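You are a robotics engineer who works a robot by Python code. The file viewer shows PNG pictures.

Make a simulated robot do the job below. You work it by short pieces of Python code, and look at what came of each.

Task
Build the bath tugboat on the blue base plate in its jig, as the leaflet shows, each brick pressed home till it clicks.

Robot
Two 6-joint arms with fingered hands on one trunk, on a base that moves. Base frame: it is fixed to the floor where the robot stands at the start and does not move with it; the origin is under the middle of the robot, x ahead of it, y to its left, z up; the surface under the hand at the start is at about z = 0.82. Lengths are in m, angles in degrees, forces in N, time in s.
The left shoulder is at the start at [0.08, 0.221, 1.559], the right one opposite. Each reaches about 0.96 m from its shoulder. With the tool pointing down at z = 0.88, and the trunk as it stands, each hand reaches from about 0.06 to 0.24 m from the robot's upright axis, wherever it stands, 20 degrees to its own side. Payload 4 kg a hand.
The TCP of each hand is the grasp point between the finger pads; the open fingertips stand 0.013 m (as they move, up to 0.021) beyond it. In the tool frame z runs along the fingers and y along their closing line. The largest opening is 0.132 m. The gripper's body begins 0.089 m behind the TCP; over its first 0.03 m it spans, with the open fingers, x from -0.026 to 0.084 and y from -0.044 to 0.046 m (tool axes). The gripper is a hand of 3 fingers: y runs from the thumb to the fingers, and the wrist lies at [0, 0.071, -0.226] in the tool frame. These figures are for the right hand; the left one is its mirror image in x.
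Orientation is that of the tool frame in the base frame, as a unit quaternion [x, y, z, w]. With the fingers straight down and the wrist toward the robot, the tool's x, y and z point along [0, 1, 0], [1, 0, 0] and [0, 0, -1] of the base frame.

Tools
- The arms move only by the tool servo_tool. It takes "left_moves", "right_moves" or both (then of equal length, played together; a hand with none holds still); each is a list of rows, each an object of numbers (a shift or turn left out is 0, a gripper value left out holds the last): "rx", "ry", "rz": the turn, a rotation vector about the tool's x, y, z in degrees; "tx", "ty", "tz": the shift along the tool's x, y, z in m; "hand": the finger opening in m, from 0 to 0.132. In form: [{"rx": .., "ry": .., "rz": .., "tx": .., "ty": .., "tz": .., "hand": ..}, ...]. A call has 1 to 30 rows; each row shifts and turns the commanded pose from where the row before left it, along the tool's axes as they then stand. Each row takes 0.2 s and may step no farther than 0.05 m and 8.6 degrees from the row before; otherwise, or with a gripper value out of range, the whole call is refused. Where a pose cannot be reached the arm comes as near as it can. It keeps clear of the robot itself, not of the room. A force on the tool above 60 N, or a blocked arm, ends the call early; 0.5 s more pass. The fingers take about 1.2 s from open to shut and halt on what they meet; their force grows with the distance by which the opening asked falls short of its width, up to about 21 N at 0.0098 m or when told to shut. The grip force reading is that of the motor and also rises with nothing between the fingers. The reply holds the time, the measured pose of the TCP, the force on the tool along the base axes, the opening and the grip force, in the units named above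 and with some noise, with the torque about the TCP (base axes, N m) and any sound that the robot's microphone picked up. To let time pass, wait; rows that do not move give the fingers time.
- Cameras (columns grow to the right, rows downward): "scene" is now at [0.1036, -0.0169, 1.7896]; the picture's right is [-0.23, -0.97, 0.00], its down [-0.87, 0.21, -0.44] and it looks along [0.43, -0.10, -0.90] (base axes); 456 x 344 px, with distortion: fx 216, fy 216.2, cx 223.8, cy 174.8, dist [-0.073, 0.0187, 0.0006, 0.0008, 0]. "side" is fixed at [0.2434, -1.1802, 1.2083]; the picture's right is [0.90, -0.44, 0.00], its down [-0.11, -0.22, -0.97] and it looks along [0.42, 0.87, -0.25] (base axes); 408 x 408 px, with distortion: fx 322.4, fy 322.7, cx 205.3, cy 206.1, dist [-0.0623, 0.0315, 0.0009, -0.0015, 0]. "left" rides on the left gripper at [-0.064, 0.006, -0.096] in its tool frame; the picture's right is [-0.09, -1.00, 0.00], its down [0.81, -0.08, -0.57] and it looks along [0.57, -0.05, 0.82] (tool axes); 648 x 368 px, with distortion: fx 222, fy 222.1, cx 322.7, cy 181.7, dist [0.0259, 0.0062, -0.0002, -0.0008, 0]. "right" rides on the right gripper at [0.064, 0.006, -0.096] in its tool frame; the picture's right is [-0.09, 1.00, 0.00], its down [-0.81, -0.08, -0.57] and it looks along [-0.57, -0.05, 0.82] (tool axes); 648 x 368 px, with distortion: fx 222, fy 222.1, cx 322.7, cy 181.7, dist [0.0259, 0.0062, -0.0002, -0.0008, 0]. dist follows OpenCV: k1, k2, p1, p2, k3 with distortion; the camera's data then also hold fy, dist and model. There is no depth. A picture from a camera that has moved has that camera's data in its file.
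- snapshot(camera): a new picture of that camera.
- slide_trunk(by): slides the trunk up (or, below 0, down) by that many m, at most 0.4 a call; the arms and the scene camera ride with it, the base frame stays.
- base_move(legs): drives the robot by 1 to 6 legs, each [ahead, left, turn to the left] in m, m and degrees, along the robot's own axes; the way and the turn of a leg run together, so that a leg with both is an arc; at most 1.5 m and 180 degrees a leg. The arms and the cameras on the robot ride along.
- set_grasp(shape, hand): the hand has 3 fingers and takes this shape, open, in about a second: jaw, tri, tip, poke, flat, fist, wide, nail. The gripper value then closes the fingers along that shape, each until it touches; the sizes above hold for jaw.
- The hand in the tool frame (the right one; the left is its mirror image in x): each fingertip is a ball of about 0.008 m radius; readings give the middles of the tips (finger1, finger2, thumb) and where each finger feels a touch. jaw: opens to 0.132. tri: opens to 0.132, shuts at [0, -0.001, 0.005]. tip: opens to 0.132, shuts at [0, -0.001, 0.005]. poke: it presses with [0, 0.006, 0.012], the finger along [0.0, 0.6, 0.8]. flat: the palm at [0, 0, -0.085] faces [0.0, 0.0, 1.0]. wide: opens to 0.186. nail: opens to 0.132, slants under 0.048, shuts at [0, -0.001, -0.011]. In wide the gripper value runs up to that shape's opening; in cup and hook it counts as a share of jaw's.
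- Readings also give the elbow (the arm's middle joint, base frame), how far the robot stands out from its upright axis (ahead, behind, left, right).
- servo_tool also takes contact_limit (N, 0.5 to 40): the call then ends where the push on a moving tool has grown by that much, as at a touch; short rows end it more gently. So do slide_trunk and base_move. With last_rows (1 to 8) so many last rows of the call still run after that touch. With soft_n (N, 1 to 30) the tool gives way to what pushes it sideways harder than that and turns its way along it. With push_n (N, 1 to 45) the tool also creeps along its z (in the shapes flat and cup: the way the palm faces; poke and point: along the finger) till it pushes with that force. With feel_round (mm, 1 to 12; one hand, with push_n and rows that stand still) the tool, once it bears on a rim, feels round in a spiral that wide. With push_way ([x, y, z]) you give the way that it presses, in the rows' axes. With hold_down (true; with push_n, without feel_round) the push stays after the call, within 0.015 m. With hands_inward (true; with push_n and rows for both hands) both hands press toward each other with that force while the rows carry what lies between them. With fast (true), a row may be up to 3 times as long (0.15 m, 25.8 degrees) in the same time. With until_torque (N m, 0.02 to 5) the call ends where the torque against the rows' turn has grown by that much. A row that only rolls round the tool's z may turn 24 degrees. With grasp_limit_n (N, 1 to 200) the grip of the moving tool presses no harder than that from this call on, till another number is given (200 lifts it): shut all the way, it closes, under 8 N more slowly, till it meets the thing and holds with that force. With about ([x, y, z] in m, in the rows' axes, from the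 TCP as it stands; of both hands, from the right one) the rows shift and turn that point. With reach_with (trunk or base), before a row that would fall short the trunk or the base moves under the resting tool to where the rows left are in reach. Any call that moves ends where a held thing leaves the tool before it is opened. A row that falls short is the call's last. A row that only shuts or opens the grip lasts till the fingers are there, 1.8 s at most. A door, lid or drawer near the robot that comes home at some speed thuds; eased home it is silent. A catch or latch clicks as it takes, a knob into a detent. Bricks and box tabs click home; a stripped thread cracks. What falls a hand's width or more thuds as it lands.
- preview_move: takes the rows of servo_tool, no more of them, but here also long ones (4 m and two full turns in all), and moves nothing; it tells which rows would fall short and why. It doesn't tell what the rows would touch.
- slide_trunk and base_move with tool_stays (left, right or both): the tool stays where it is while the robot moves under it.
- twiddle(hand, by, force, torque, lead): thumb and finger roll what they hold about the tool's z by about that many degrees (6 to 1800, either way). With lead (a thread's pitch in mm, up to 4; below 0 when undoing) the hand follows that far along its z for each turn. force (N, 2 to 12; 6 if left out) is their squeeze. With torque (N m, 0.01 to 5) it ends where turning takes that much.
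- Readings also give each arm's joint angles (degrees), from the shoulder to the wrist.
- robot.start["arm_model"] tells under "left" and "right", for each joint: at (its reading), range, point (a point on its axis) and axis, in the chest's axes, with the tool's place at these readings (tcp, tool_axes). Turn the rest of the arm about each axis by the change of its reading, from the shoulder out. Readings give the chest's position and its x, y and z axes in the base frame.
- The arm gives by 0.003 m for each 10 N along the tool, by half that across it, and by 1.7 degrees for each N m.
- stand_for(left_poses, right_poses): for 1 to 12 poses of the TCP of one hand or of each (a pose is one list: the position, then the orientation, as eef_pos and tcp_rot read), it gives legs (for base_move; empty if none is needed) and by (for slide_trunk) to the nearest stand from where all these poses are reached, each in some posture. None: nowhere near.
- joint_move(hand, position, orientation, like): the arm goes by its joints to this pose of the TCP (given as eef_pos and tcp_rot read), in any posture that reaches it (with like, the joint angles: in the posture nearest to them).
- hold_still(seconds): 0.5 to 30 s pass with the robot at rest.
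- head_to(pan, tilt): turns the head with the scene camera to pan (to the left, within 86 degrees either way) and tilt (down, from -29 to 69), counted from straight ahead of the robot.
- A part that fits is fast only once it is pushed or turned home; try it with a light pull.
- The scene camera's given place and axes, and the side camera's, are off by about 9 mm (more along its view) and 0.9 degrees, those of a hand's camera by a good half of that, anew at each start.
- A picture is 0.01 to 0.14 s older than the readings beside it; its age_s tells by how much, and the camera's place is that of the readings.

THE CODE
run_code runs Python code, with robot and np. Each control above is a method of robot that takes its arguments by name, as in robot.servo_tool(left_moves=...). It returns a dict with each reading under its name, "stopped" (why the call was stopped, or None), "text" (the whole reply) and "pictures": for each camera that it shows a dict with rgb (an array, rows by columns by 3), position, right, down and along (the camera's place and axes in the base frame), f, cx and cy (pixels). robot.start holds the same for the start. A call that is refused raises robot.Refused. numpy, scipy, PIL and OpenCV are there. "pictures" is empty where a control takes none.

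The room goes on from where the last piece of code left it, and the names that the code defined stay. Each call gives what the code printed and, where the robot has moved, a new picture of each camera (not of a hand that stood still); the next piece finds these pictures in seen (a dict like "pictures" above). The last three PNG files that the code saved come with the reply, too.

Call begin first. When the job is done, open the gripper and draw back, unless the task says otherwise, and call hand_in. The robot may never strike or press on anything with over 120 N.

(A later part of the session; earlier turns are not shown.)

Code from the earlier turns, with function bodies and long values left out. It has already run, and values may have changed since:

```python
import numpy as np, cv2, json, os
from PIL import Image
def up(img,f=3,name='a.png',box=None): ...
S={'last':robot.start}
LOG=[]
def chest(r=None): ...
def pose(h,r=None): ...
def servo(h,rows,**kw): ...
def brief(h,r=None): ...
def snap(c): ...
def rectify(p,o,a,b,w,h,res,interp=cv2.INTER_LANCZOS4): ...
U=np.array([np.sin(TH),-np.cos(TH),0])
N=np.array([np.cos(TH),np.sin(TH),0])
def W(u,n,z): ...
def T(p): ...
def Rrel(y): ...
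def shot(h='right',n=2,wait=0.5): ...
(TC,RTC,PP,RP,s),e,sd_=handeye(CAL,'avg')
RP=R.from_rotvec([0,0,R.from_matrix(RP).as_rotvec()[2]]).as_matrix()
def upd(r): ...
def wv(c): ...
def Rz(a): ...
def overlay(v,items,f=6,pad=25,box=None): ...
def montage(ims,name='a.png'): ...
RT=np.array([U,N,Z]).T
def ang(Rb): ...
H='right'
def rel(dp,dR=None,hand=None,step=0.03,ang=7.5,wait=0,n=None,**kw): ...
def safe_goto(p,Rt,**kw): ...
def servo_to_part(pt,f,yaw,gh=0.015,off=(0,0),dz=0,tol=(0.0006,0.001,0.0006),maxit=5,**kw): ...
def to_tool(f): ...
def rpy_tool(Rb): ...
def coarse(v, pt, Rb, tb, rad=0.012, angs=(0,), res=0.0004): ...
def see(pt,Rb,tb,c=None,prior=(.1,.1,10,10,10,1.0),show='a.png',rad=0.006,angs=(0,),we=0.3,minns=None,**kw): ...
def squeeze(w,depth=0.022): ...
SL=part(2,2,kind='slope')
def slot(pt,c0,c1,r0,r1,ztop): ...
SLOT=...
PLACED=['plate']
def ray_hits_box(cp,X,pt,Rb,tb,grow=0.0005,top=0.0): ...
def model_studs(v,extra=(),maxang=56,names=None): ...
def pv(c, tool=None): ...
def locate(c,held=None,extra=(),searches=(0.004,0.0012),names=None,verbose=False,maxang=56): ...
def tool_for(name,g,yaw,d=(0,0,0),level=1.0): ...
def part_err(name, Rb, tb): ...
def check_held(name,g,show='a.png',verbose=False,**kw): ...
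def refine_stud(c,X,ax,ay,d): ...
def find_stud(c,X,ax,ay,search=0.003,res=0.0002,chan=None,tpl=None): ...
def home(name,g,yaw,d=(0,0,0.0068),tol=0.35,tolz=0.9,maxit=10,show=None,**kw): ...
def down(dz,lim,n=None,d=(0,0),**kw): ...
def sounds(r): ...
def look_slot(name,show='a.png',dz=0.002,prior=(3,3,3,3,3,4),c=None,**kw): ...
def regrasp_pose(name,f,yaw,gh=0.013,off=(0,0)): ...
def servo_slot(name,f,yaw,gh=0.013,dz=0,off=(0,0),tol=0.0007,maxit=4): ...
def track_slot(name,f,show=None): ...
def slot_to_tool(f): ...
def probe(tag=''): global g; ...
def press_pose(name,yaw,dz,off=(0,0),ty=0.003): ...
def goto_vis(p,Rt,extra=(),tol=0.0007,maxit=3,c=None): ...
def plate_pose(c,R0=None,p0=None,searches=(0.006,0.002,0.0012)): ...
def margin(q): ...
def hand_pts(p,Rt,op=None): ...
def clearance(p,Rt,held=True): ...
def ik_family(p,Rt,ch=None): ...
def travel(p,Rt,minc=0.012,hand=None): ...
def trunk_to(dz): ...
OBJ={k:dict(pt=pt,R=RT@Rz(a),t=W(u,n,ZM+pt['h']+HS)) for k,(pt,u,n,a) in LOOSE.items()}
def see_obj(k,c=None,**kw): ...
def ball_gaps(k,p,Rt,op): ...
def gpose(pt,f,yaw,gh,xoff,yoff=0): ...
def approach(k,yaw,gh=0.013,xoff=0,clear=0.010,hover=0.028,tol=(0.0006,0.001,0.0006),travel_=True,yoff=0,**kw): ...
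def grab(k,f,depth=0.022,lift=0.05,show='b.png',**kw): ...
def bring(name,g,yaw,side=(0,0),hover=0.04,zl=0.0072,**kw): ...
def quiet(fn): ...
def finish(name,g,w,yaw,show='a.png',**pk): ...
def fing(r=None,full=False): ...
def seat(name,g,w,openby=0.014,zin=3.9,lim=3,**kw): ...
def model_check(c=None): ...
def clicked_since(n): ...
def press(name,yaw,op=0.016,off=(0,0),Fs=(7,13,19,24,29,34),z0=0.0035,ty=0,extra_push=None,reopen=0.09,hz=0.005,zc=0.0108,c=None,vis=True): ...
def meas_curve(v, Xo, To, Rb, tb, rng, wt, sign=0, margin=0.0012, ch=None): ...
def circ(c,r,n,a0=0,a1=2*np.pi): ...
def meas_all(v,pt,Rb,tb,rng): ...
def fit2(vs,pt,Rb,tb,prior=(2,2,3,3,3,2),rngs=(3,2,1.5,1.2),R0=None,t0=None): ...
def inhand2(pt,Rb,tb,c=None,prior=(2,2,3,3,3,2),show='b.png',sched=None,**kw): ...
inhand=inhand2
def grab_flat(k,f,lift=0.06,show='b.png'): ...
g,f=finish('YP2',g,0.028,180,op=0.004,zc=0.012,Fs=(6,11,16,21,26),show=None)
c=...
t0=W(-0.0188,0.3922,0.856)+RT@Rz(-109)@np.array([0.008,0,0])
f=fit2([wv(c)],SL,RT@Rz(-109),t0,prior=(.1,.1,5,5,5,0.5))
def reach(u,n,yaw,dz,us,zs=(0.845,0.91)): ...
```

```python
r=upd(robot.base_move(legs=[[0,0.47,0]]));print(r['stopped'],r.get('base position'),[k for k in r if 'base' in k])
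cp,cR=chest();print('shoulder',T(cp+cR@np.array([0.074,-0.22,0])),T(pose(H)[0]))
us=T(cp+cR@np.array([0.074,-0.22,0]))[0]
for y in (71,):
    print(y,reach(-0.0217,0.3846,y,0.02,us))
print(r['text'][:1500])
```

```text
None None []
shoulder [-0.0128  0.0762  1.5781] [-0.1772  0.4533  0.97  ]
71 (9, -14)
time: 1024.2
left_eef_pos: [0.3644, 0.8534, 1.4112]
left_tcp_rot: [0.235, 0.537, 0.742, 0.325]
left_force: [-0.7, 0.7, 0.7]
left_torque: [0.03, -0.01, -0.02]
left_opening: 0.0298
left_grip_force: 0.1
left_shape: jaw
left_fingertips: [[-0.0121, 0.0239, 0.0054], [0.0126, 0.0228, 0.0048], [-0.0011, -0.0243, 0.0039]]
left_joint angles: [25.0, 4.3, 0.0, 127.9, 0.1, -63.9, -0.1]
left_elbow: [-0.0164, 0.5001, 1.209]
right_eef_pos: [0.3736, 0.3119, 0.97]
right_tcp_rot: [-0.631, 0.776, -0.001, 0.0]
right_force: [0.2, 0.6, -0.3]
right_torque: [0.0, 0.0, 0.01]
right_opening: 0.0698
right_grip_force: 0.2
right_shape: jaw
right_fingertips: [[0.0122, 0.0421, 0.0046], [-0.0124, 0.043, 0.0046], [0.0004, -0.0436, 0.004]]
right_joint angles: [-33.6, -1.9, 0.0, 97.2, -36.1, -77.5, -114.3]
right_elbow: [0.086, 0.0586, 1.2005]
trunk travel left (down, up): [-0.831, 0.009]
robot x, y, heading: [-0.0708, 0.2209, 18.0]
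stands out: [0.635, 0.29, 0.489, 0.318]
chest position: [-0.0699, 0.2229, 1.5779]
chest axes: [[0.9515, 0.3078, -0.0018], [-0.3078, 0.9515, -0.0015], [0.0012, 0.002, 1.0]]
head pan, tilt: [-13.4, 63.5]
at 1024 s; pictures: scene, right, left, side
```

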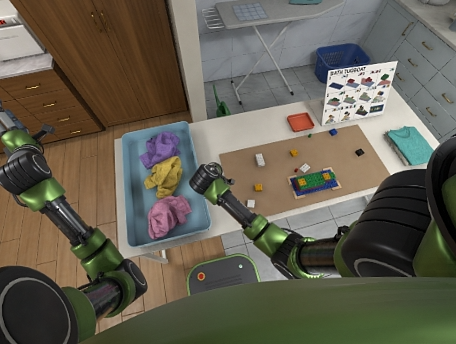

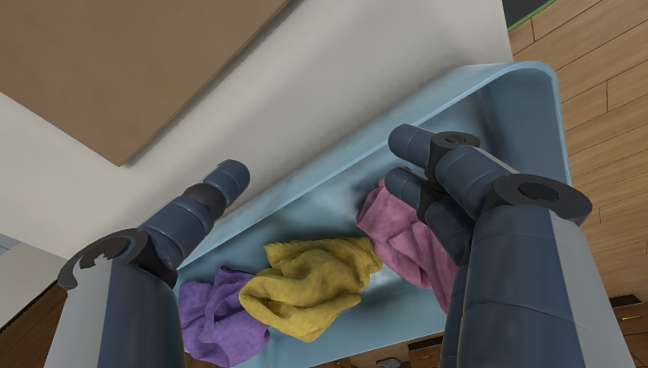

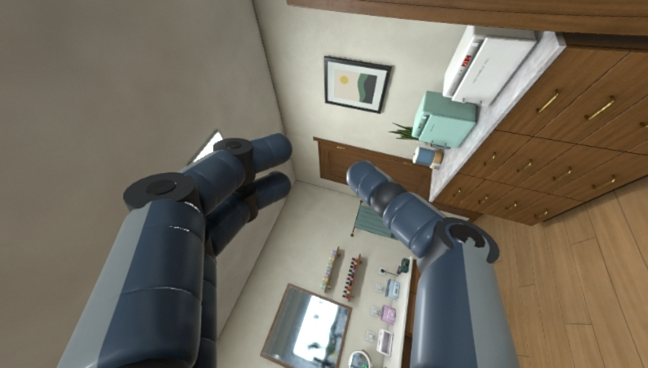

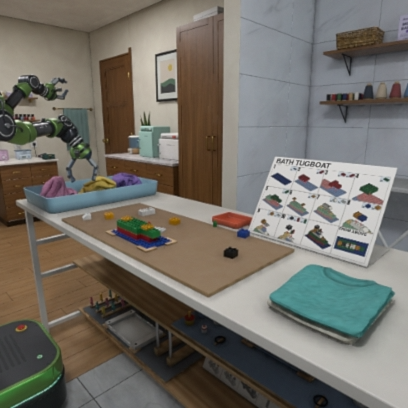

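```python
safe_goto(W(-0.02,0.42,0.97),Rrel(140))
travel(W(-0.0217,0.3846,0.93),Rrel(71),hand=0.062)
brief(H)
c=shot()
o=OBJ['ws'];v=wv(c)
montage([overlay(v,[(o['pt'],o['R'],o['t'])],6,40)],'a.png')
```

```text
travel rows 12 clear 0.051 q [-13.9, -6.8, 0.0, 95.6, -34.9, -109.1, -63.4] err 0.0009
t=1029.3 right p=[0.3577 0.1419 0.9306] yaw=89.7 z=[-0.002  0.    -1.   ] F=[0.4, 0.4, 0.2] T=[-0.02, 0.0, -0.01] open=0.0615 gf=0.1 stop=None | right joints allow a turn about the tool's z of: [10.0, -100.0]
at 1030 s; pictures: scene, right, side, a.png
```

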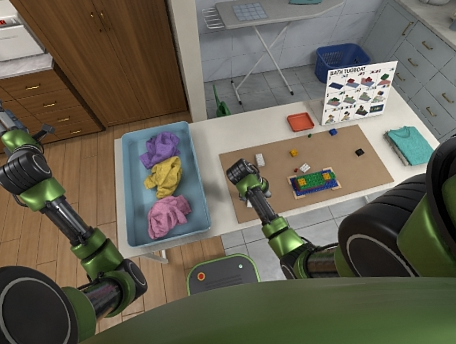

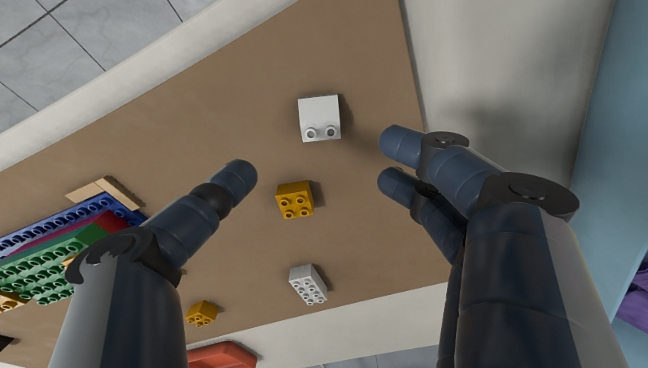

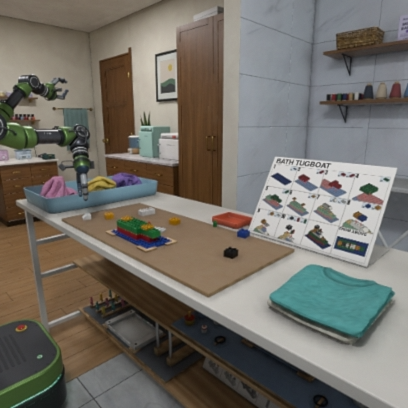

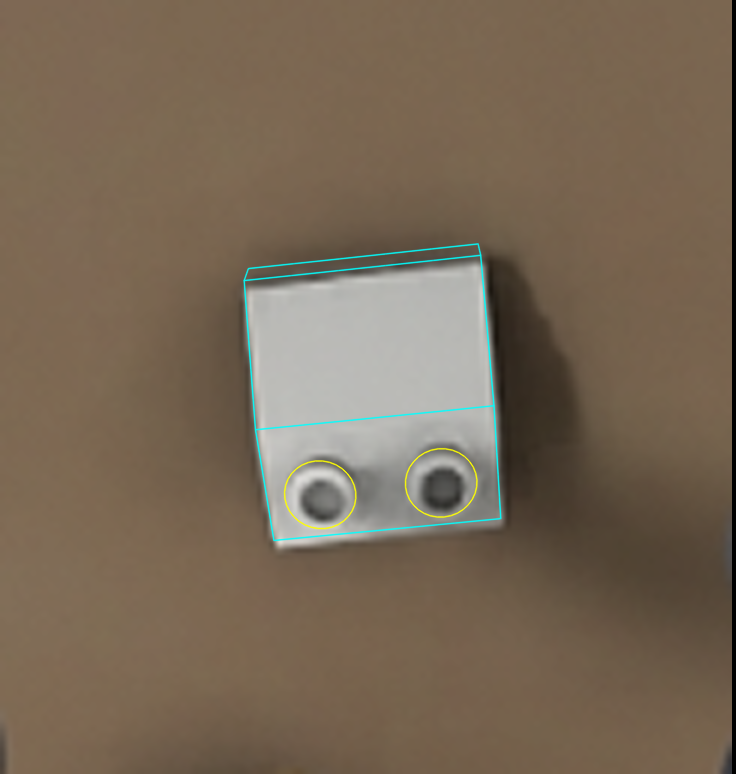

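```python
rel([0,0,0.02])
f=approach('ws',71,gh=0.0118,xoff=0.0022,travel_=False,tol=(0.0006,0.0008,0.0006))
montage([overlay(wv(f['c']),[(OBJ['ws']['pt'],f['R'],f['t'])],7,40)],'a.png');fing()
```

```text
see [-0.0217  0.3845  0.8561] ang -108.76 ns 2 ne 105 rs 0.11 re 0.18
  yaw 71.2 w 0.032 gaps {}
  see [-0.0219  0.3846  0.8562] ang -108.54 ns 2 ne 120 rs 0.11 re 0.21
  err mm [-1.18  0.25 29.28] deg [ 0.08 -0.17 -0.26]
  see [-0.0205  0.3857  0.8564] ang -108.72 ns 2 ne 116 rs 0.14 re 0.3
  err mm [-1.    0.68  0.34] deg [ 0.15  0.36 -0.13]
  see [-0.021   0.3852  0.8564] ang -108.66 ns 2 ne 112 rs 0.15 re 0.28
  err mm [ 0.53  0.2  -0.2 ] deg [-0.4  -0.17 -0.27]
   open 0.04 gf 0.1 y [ 30.3  29.3 -30.2] z [5.9 5.9 4.9] F [-0.17, -0.09, 0.04]
at 1036 s; pictures: scene, right, side, a.png
```

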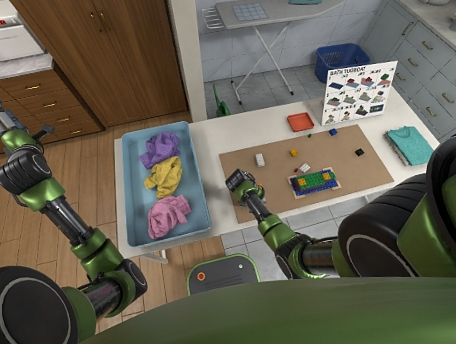

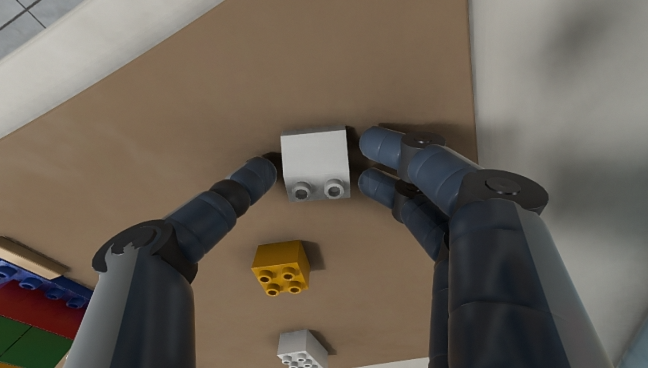

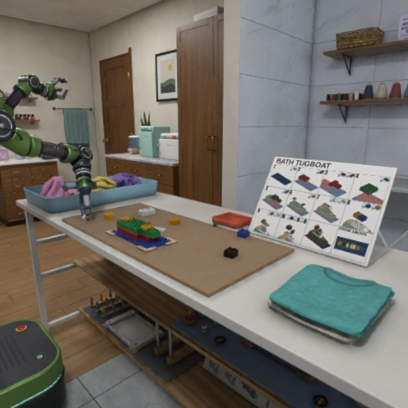

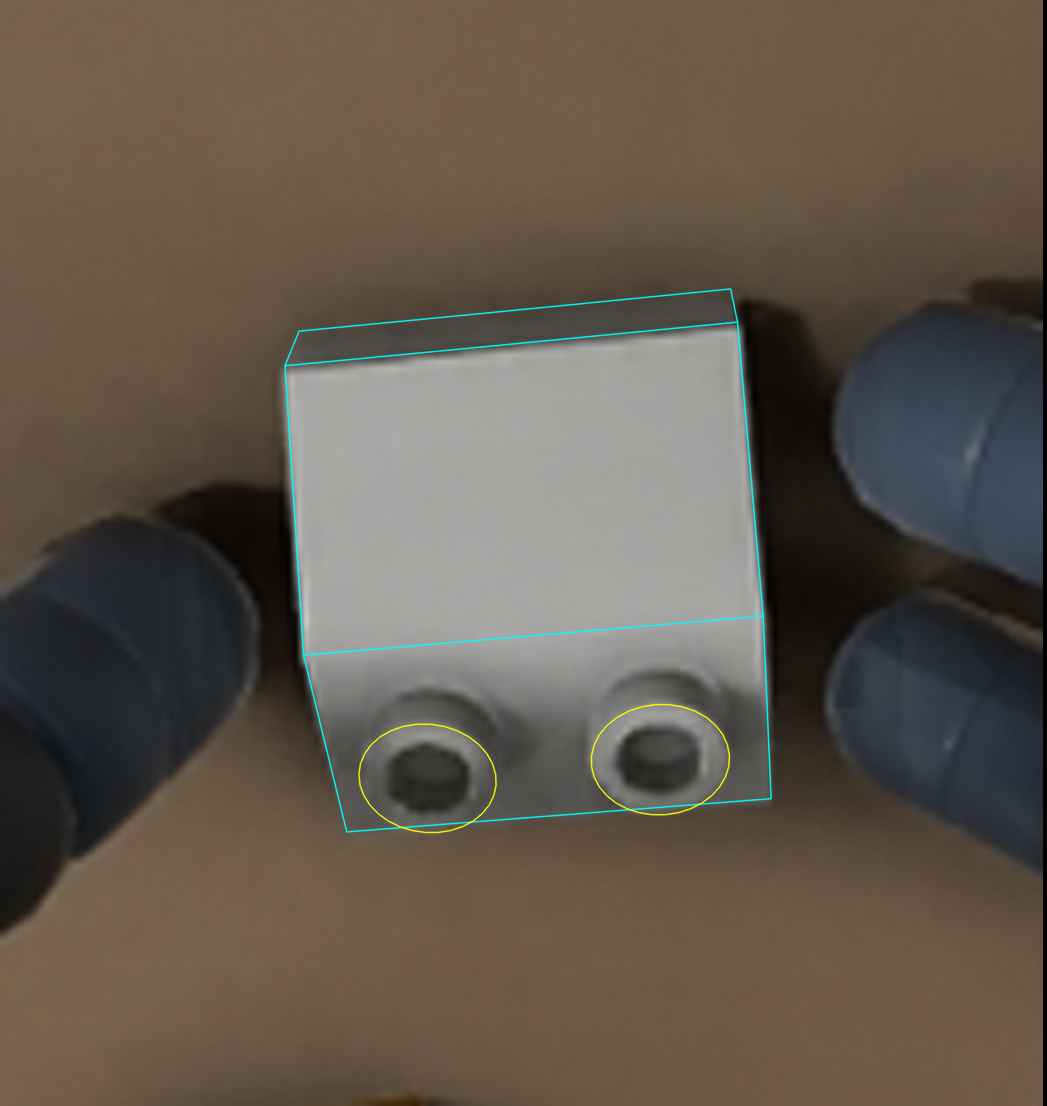

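```python
print(to_tool(f)[1]*1000)
g=grab('ws',f)
```

```text
[ 2.7483  0.1382 -7.4935]
   open 0.0303 gf 20.6 y [ 22.2  22.1 -21.2] z [5.4 4.7 2.8] F [0.09, 0.08, -0.04] touch
  inhand mm [ 3.02  1.58 -8.68] rpy [ 1.72 -1.17 -0.73] ne 129 re 0.21 inl 0.87 sd [0.6  0.5  0.46 0.22 0.1  0.23]
  inhand mm [ 3.24  1.68 -8.93] rpy [ 2.36 -1.64 -0.24] ne 131 re 0.17 inl 0.82 sd [0.58 0.47 0.46 0.2  0.1  0.21]
   open 0.03 gf 20.7 y [ 22.2  22.1 -21.2] z [5.4 4.7 2.8] F [0.29, 0.05, 0.22] touch
at 1042 s; pictures: scene, right, side, b.png
```

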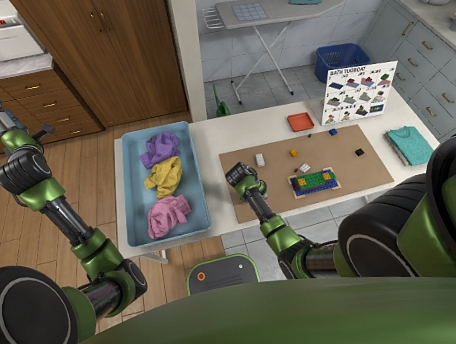

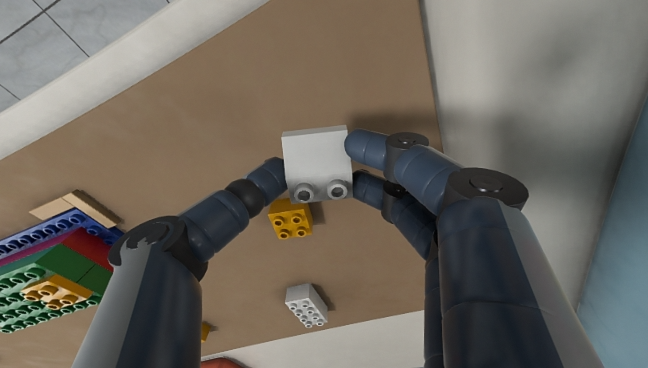

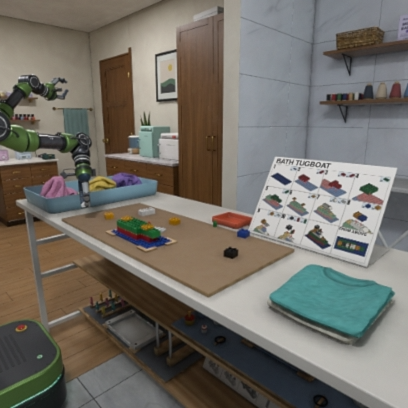

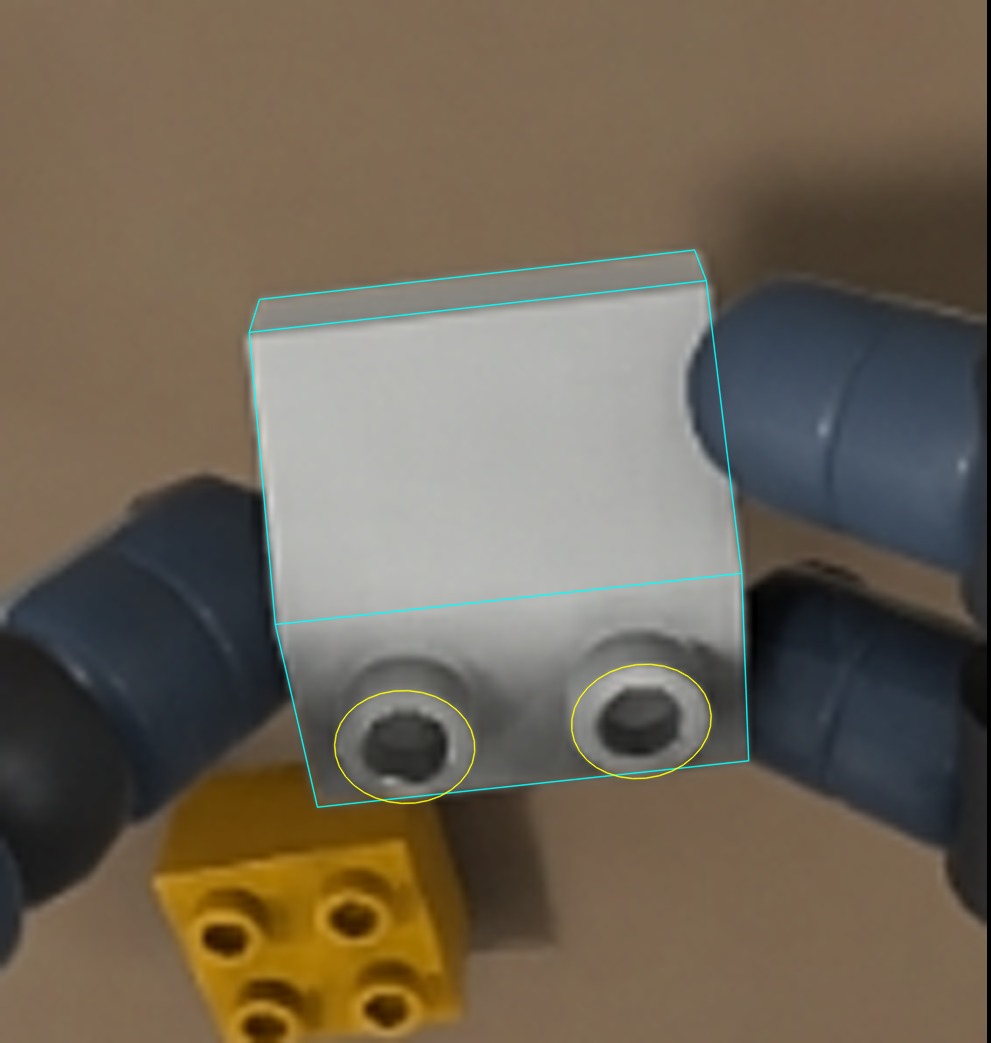

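```python
safe_goto(W(-0.02,0.40,0.96),Rrel(75))
travel(W(-0.06,0.42,0.98),Rrel(130))
g=inhand(SLOT['WS']['pt'],g['R'],g['t'],show=None);fing()
r=upd(robot.base_move(legs=[[0,-0.50,0]]));print(r['stopped'],r['robot x, y, heading'])
cp,cR=chest();print('shoulder',T(cp+cR@np.array([0.074,-0.22,0])),T(pose(H)[0]))
us=T(cp+cR@np.array([0.074,-0.22,0]))[0]
g=inhand(SLOT['WS']['pt'],g['R'],g['t']);fing()
for dz in (0.02,-0.05,-0.1,-0.18,-0.25): print(dz,reach(0.335,0.414,180,dz,us,(0.89,0.94)))
```

```text
travel rows 10 clear 0.082 q [-20.1, -10.7, 0.0, 107.7, -37.6, -82.5, -110.4] err 0.0017
  inhand mm [ 3.18  0.9  -8.67] rpy [ 1.41 -1.85  0.14] ne 149 re 0.2 inl 0.81 sd [0.54 0.45 0.45 0.2  0.1  0.21]
   open 0.0301 gf 21.1 y [ 22.2  21.6 -21.2] z [5.4 3.8 2.8] F [0.37, 0.3, -0.09] touch
None [0.0849, -0.2574, 18.5]
shoulder [0.4865 0.0781 1.5788] [0.4341 0.4218 0.9812]
  inhand mm [ 3.32  0.9  -8.84] rpy [ 1.25 -2.09  0.  ] ne 145 re 0.15 inl 0.79 sd [0.54 0.44 0.44 0.19 0.1  0.21]
   open 0.0301 gf 21.0 y [ 22.2  21.6 -21.2] z [5.4 3.8 2.8] F [-0.31, -0.13, -0.1] touch
0.02 (29, -30)
-0.05 (24, -30)
-0.1 (19, -30)
-0.18 (9, -30)
-0.25 (3, -30)
at 1050 s; pictures: scene, right, left, side, b.png
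```

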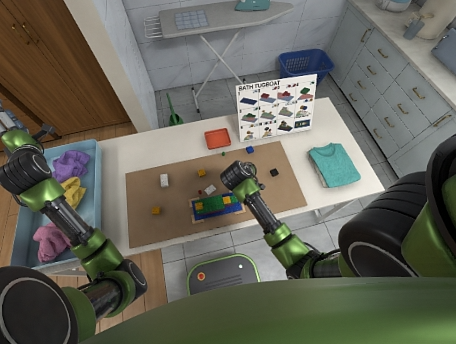

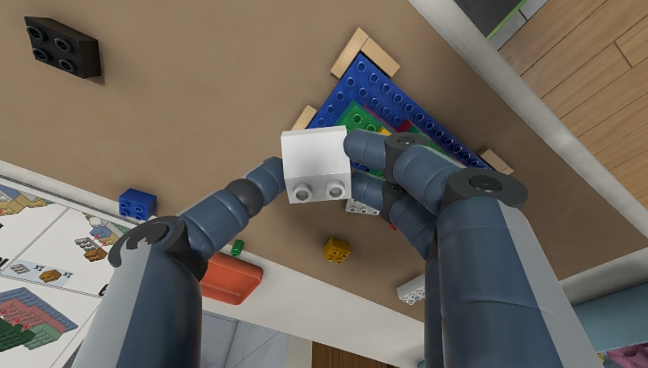

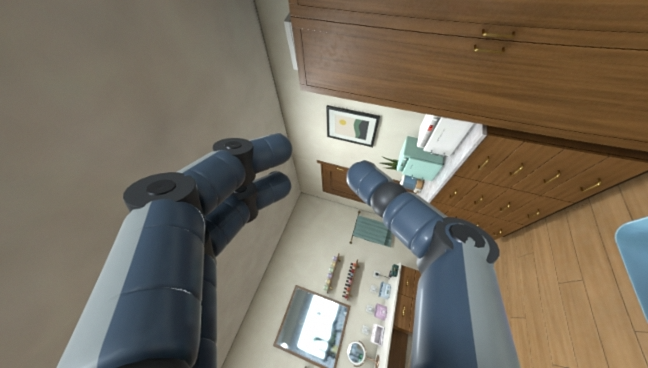

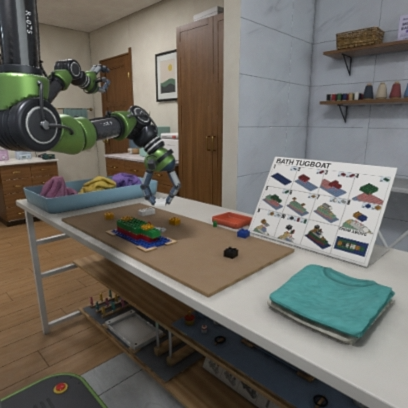

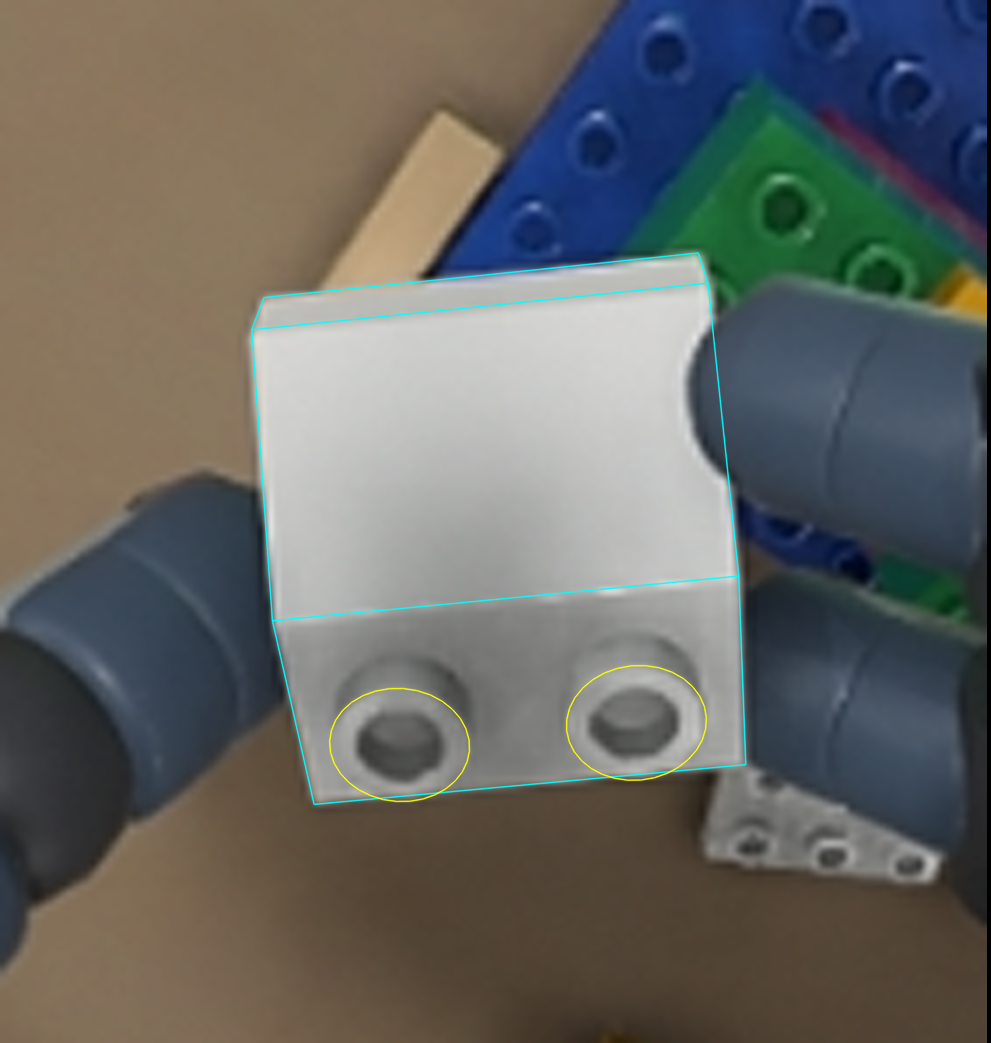

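```python
g=quiet(bring)('WS',g,180,side=(-0.002,0),zl=0.0068)
g=quiet(home)('WS',g,180,d=(-0.0006,0,0.0058),tolz=0.6,show='a.png');fing()
```

```text
travel rows 8 clear 0.021 q [-31.8, -9.6, 0.0, 98.9, -24.6, -58.4, -141.4] err 0.0014
   WS off slot mm [-1.83 -0.46 27.28] deg [-0.06  0.13 -0.05] n 25 F [-0.22, -0.23, -0.19]
  inhand mm [ 3.21  0.06 -8.99] rpy [-0.13 -1.56 -0.05] ne 141 re 0.16 inl 0.84 sd [0.52 0.45 0.42 0.19 0.09 0.2 ]
   WS off slot mm [-1.9  -0.4   6.68] deg [-0.    0.16 -0.06] n 25 F [0.07, 0.02, 0.24]
   WS off slot mm [-0.9   0.37  6.12] deg [ 0.12  0.22 -0.24] n 26 F [-0.11, -0.33, -0.46]
  inhand mm [ 3.18  0.21 -8.88] rpy [ 0.14 -1.83  0.11] ne 144 re 0.19 inl 0.89 sd [0.53 0.45 0.42 0.19 0.1  0.21]
   WS off slot mm [-0.76  0.09  5.46] deg [ 0.26  0.39 -0.24] n 26 F [-0.23, -0.17, 0.03]
   open 0.0303 gf 20.8 y [ 20.6  21.6 -22.5] z [4.2 3.8 2.3] F [-0.23, -0.17, 0.03] touch
at 1062 s; pictures: scene, right, side, a.png
```

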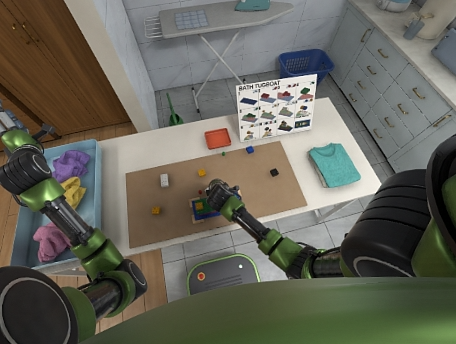

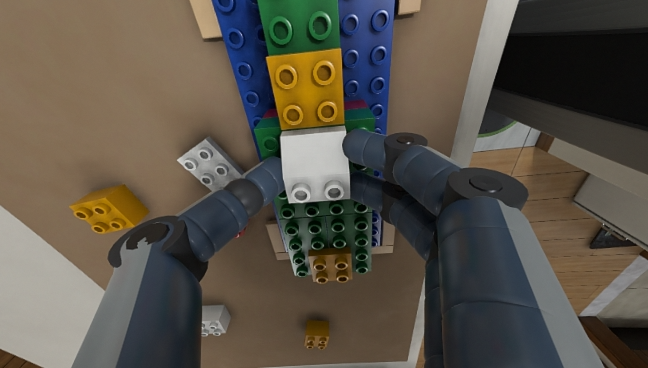

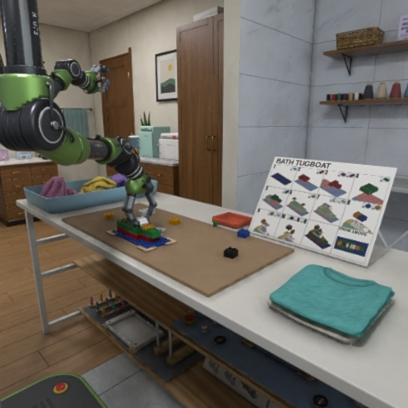

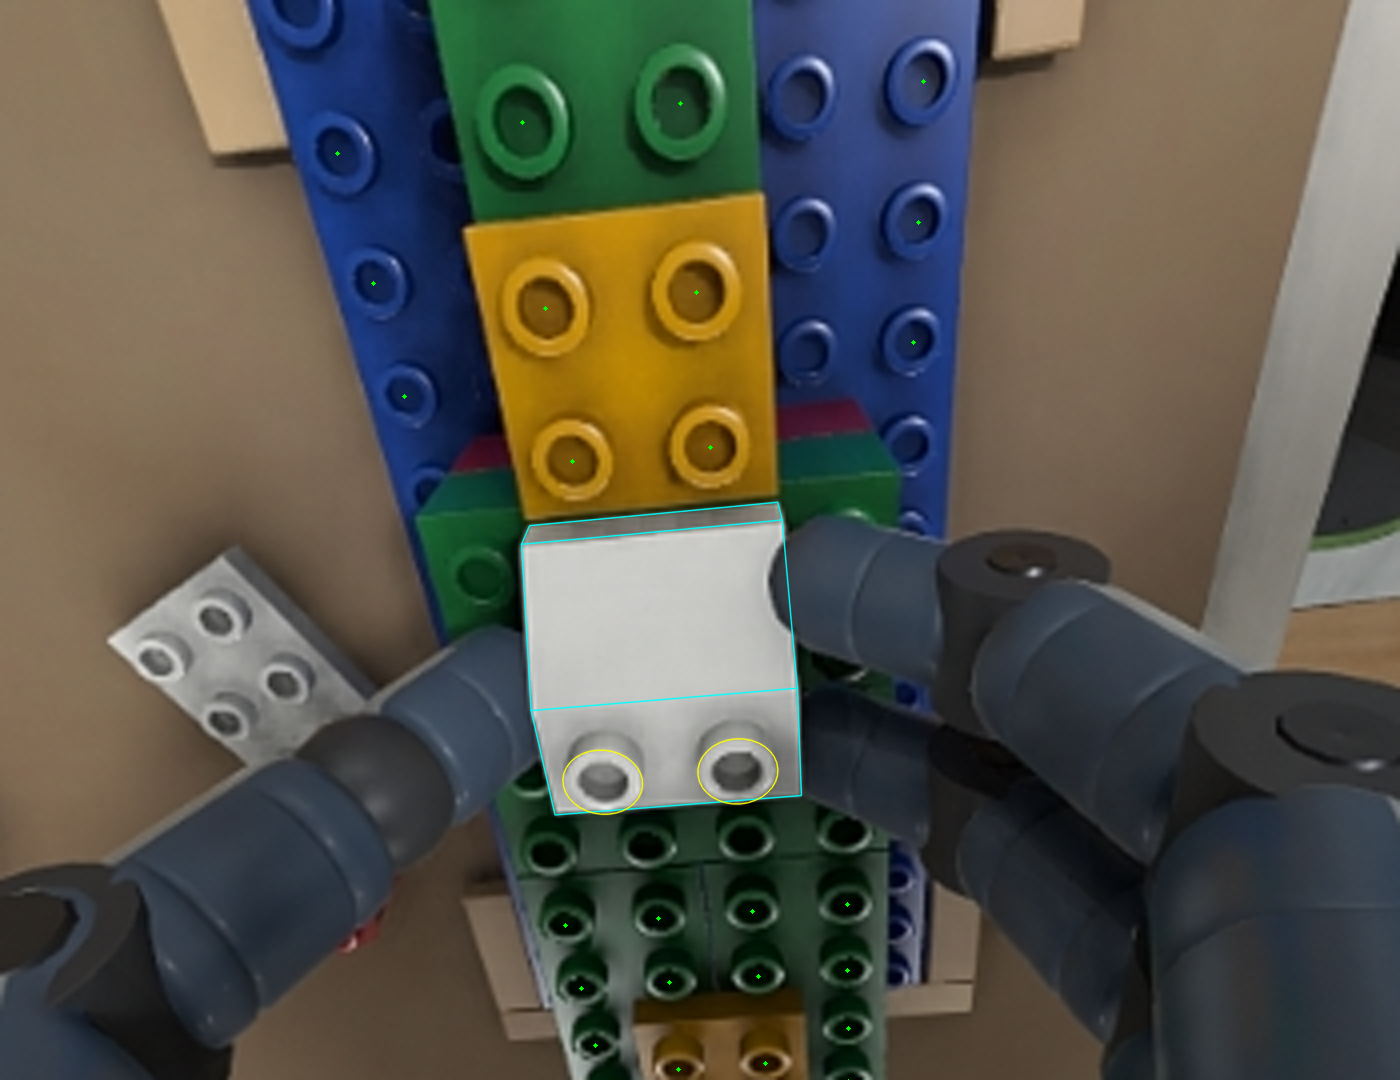

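```python
down(0.0,3,d=(0.0006,-0.0001),n=2);g=check_held('WS',g,show=None)
d,rv=g['err'];down(d[2]/1000-0.0025,3,d=-d[:2]/1000);g=check_held('WS',g,show='a.png');fing()
```

```text
down 0.0 F [0.1, -0.3, -0.1] z 0.8973 free
  inhand mm [ 3.14  0.23 -8.8 ] rpy [ 0.3  -2.09  0.11] ne 146 re 0.23 inl 0.86 sd [0.55 0.45 0.44 0.2  0.1  0.21]
   WS off slot mm [ 0.06 -0.33  5.88] deg [ 0.44  0.67 -0.22] n 26 F [-0.09, 0.51, 0.08]
  down 0.0033754472196319296 F [0.3, 1.9, -1.0] z 0.8948 stop
  inhand mm [ 3.07  0.22 -8.54] rpy [ 0.46 -2.81  0.17] ne 147 re 0.21 inl 0.86 sd [0.58 0.45 0.46 0.2  0.1  0.22]
   WS off slot mm [-0.62  0.18  3.44] deg [ 0.57  1.4  -0.22] n 25 F [0.56, 0.48, -0.63]
   open 0.0303 gf 21.3 y [ 20.6  21.6 -22.5] z [4.2 3.8 2.3] F [0.56, 0.48, -0.63] touch
at 1065 s; pictures: scene, side, a.png
```

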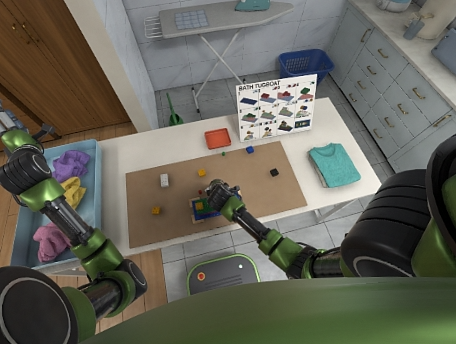

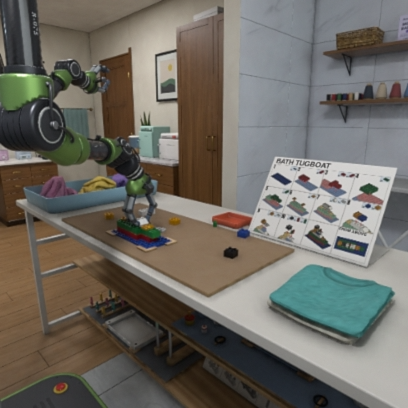

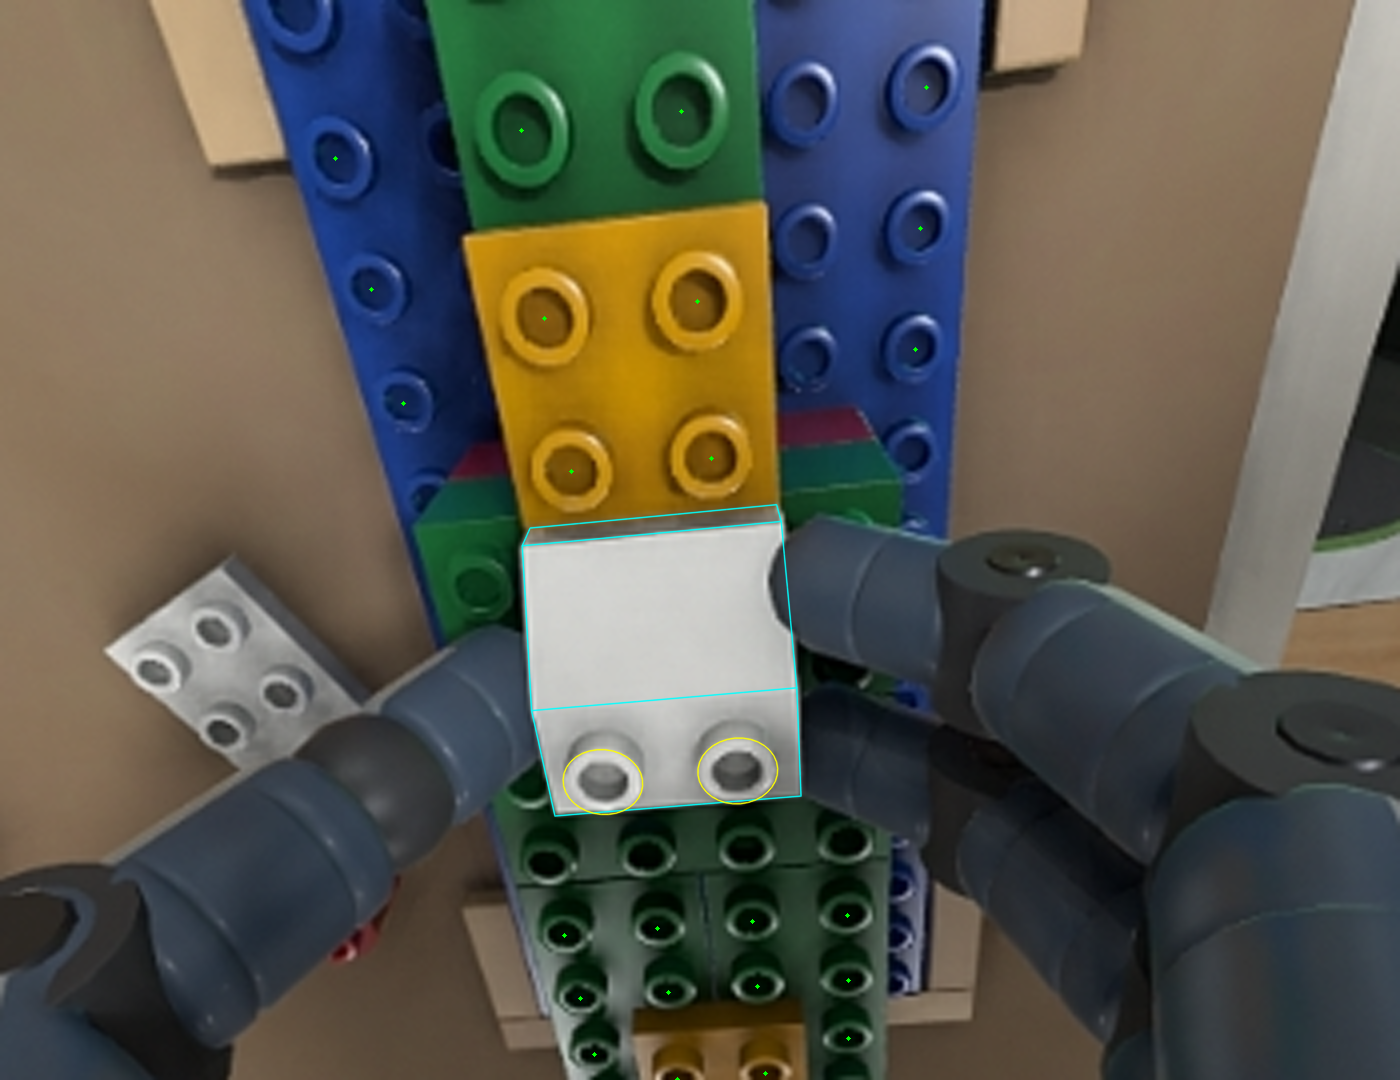

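```python
servo(H,[{'hand':0.046},{},{}])
def look2(name,dz=0.003,show='a.png',c=None,prior=(2,2,2,2,2,2),f0=None):
    s=SLOT[name];c=c or shot();R0,t0=(s['R'],s['t']+[0,0,dz]) if f0 is None else (f0['R'],f0['t'])
    locate(c,extra=[(s['pt'],R0,t0)],names=[n for n in PLACED if n!=name])
    v=pv(c);f=fit2([v],s['pt'],R0,t0,prior=prior if s['pt']['kind']!='round' else (prior[0],prior[1],0.01)+tuple(prior[3:]))
    d,rv=part_err(name,RP@f['R'],PP+RP@f['t']);f['err']=(d,rv);f['c']=c
    print('  ',name,'lies mm',d.round(2),'deg',rv.round(2),'ne',f['ne'],'inl',round(f['inl'],2),'sd',f['sd'].round(2),'nloc',len(c['loc'][0]) if 'loc' in c else None)
    if show: montage([overlay(v,[(s['pt'],f['R'],f['t'])],6,45)],show)
    return f
f=look2('WS')
if f['err'][0][2]<4 and np.abs(f['err'][0][:2]).max()<0.9:
    rel([0,0,-0.030],step=0.009)
    f=look2('WS',show='b.png')
print(reach(0.33,0.414,150,0.02,0.4865,(0.9,0.94)))
```

```text
WS lies mm [-0.58  0.06  3.61] deg [ 0.35  1.89 -0.41] ne 147 inl 0.9 sd [0.57 0.45 0.42 0.19 0.09 0.21] nloc 26
   WS lies mm [-0.15  0.06  4.11] deg [ 0.41  1.21 -0.34] ne 157 inl 0.93 sd [0.61 0.45 0.41 0.2  0.1  0.32] nloc 34
(41, -35)
at 1069 s; pictures: scene, right, side, a.png, b.png
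```

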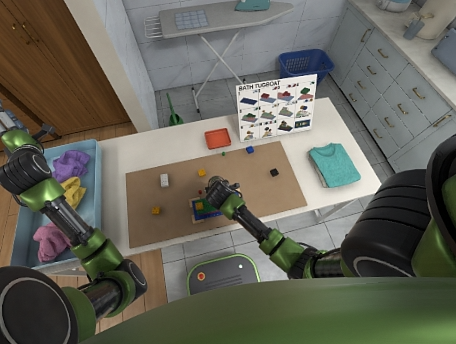

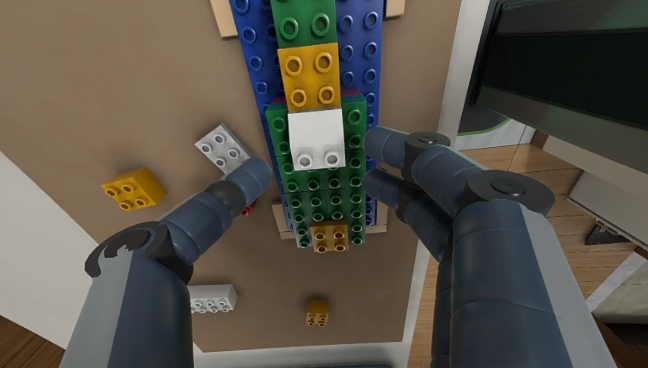

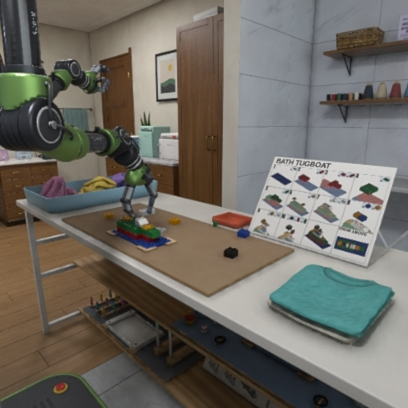

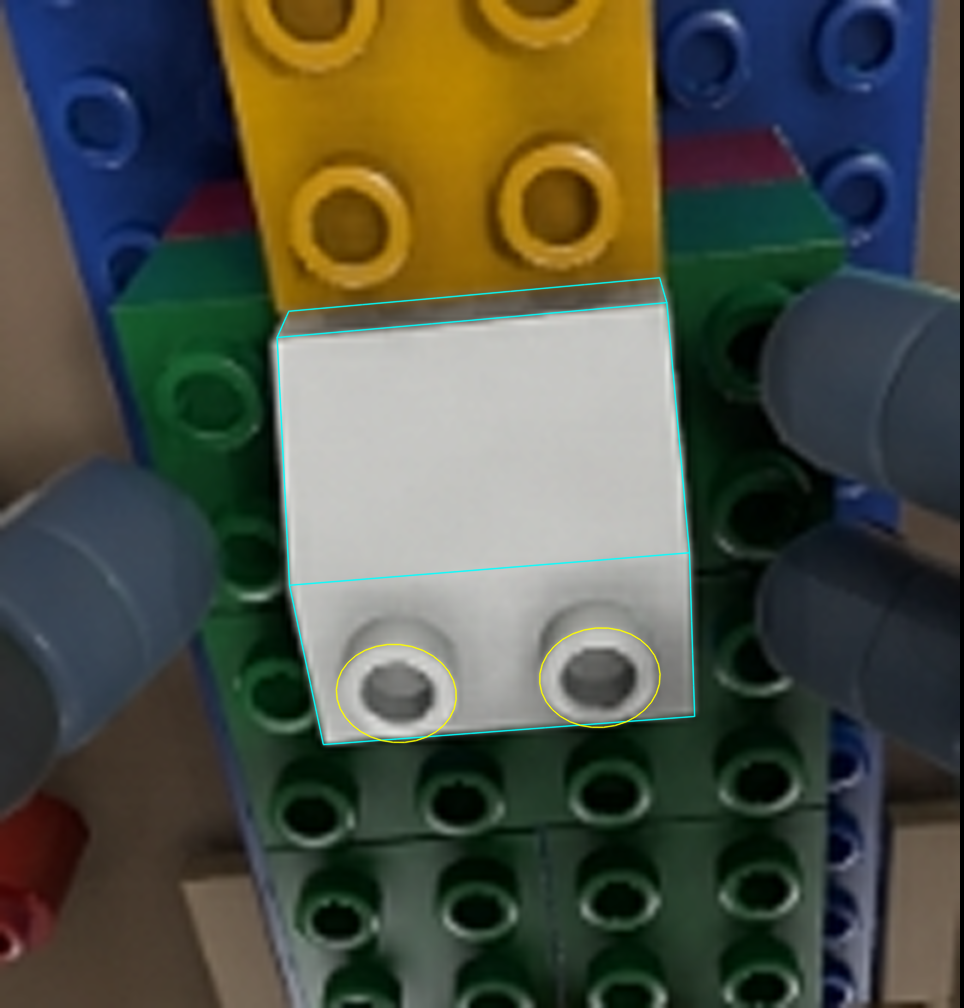

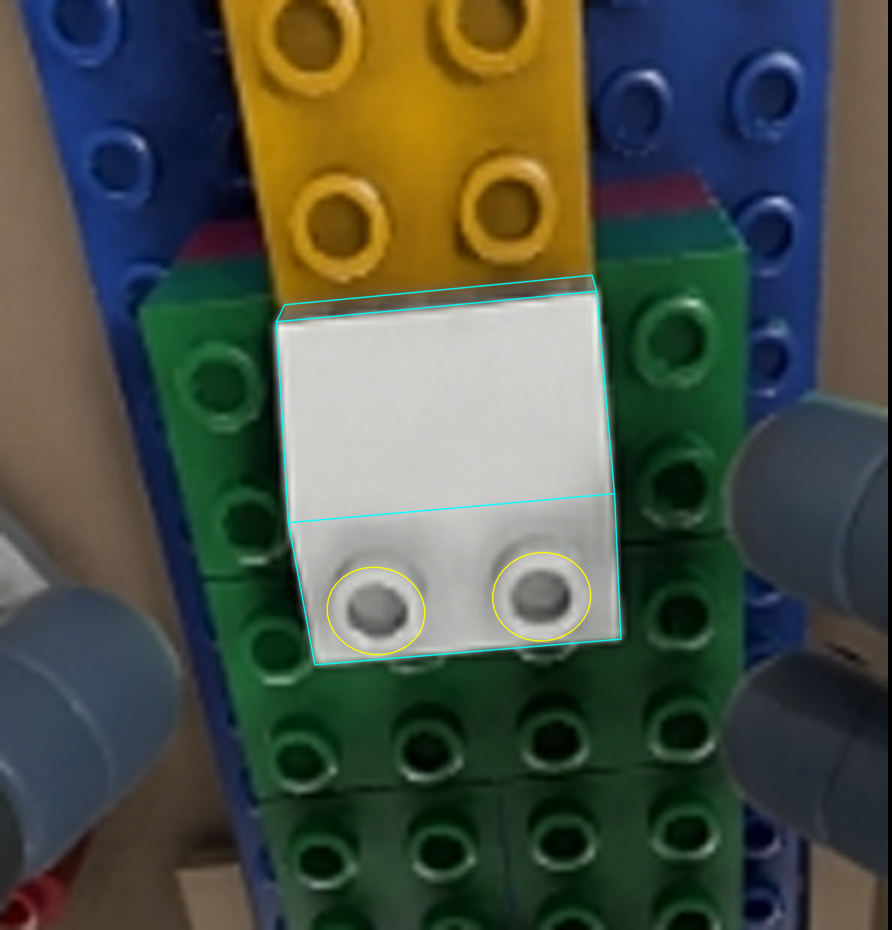

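```python
servo(H,[{'hand':0.004},{}]);fing();tp=np.array(S['last']['right_fingertips']);print(tp)
m=(tp[0]+tp[2])/2;dv=tp[0]-tp[2];a=np.degrees(np.arctan2(dv[0],dv[1]));yw=180-a
Rt=RT.T@Rrel(yw);print(yw,Rt@dv*1000)
off=np.array([-0.0068,0])-(Rt@m)[:2];print(off,(tp@Rt.T)[:,:2]+off)
ok=press('WS',yw,op=None,off=tuple(off),zc=0.0122,z0=0.004)
f=look2('WS',dz=0);print(ok)
```

```text
open 0.0037 gf 0.1 y [  9.9  10.  -11.4] z [6.2 4.7 4.7] F [0.01, -0.03, -0.06] 
[[ 0.0118  0.0099  0.0062]
 [-0.0115  0.01    0.0047]
 [ 0.0003 -0.0114  0.0047]]
151.63511915778736 [ -0.     -24.2062  -1.5   ]
[-0.0125  0.0022] [[-0.0068 -0.0121]
 [-0.0274 -0.0011]
 [-0.0068  0.0121]]
  at [ 0.34 -0.34  0.43] True
  push 7  z 3.4 F [-0.7   0.13  3.97] open 0.005 gf 0.1 
  push 13  z 2.2 F [-2.32 -0.17 11.29] open 0.004 gf 0.1 
  push 19  z 0.7 F [-0.05 -3.02 18.44] open 0.0035 gf 0.1 
   SOUND 1083.0 heard click
  push 24 click z 1.1 F [-0.22 -2.84 23.85] open 0.0043 gf 0.1 
   open 0.0015 gf 0.1 y [  9.9  10.  -11. ] z [5.9 4.7 4. ] F [3.8, -0.5, 10.1] touch
   WS lies mm [-1.02  0.25 -0.12] deg [ 0.66  2.67 -0.  ] ne 181 inl 0.96 sd [0.35 0.37 0.29 0.17 0.14 0.39] nloc 42
True
at 1088 s; pictures: scene, right, side, a.png
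```

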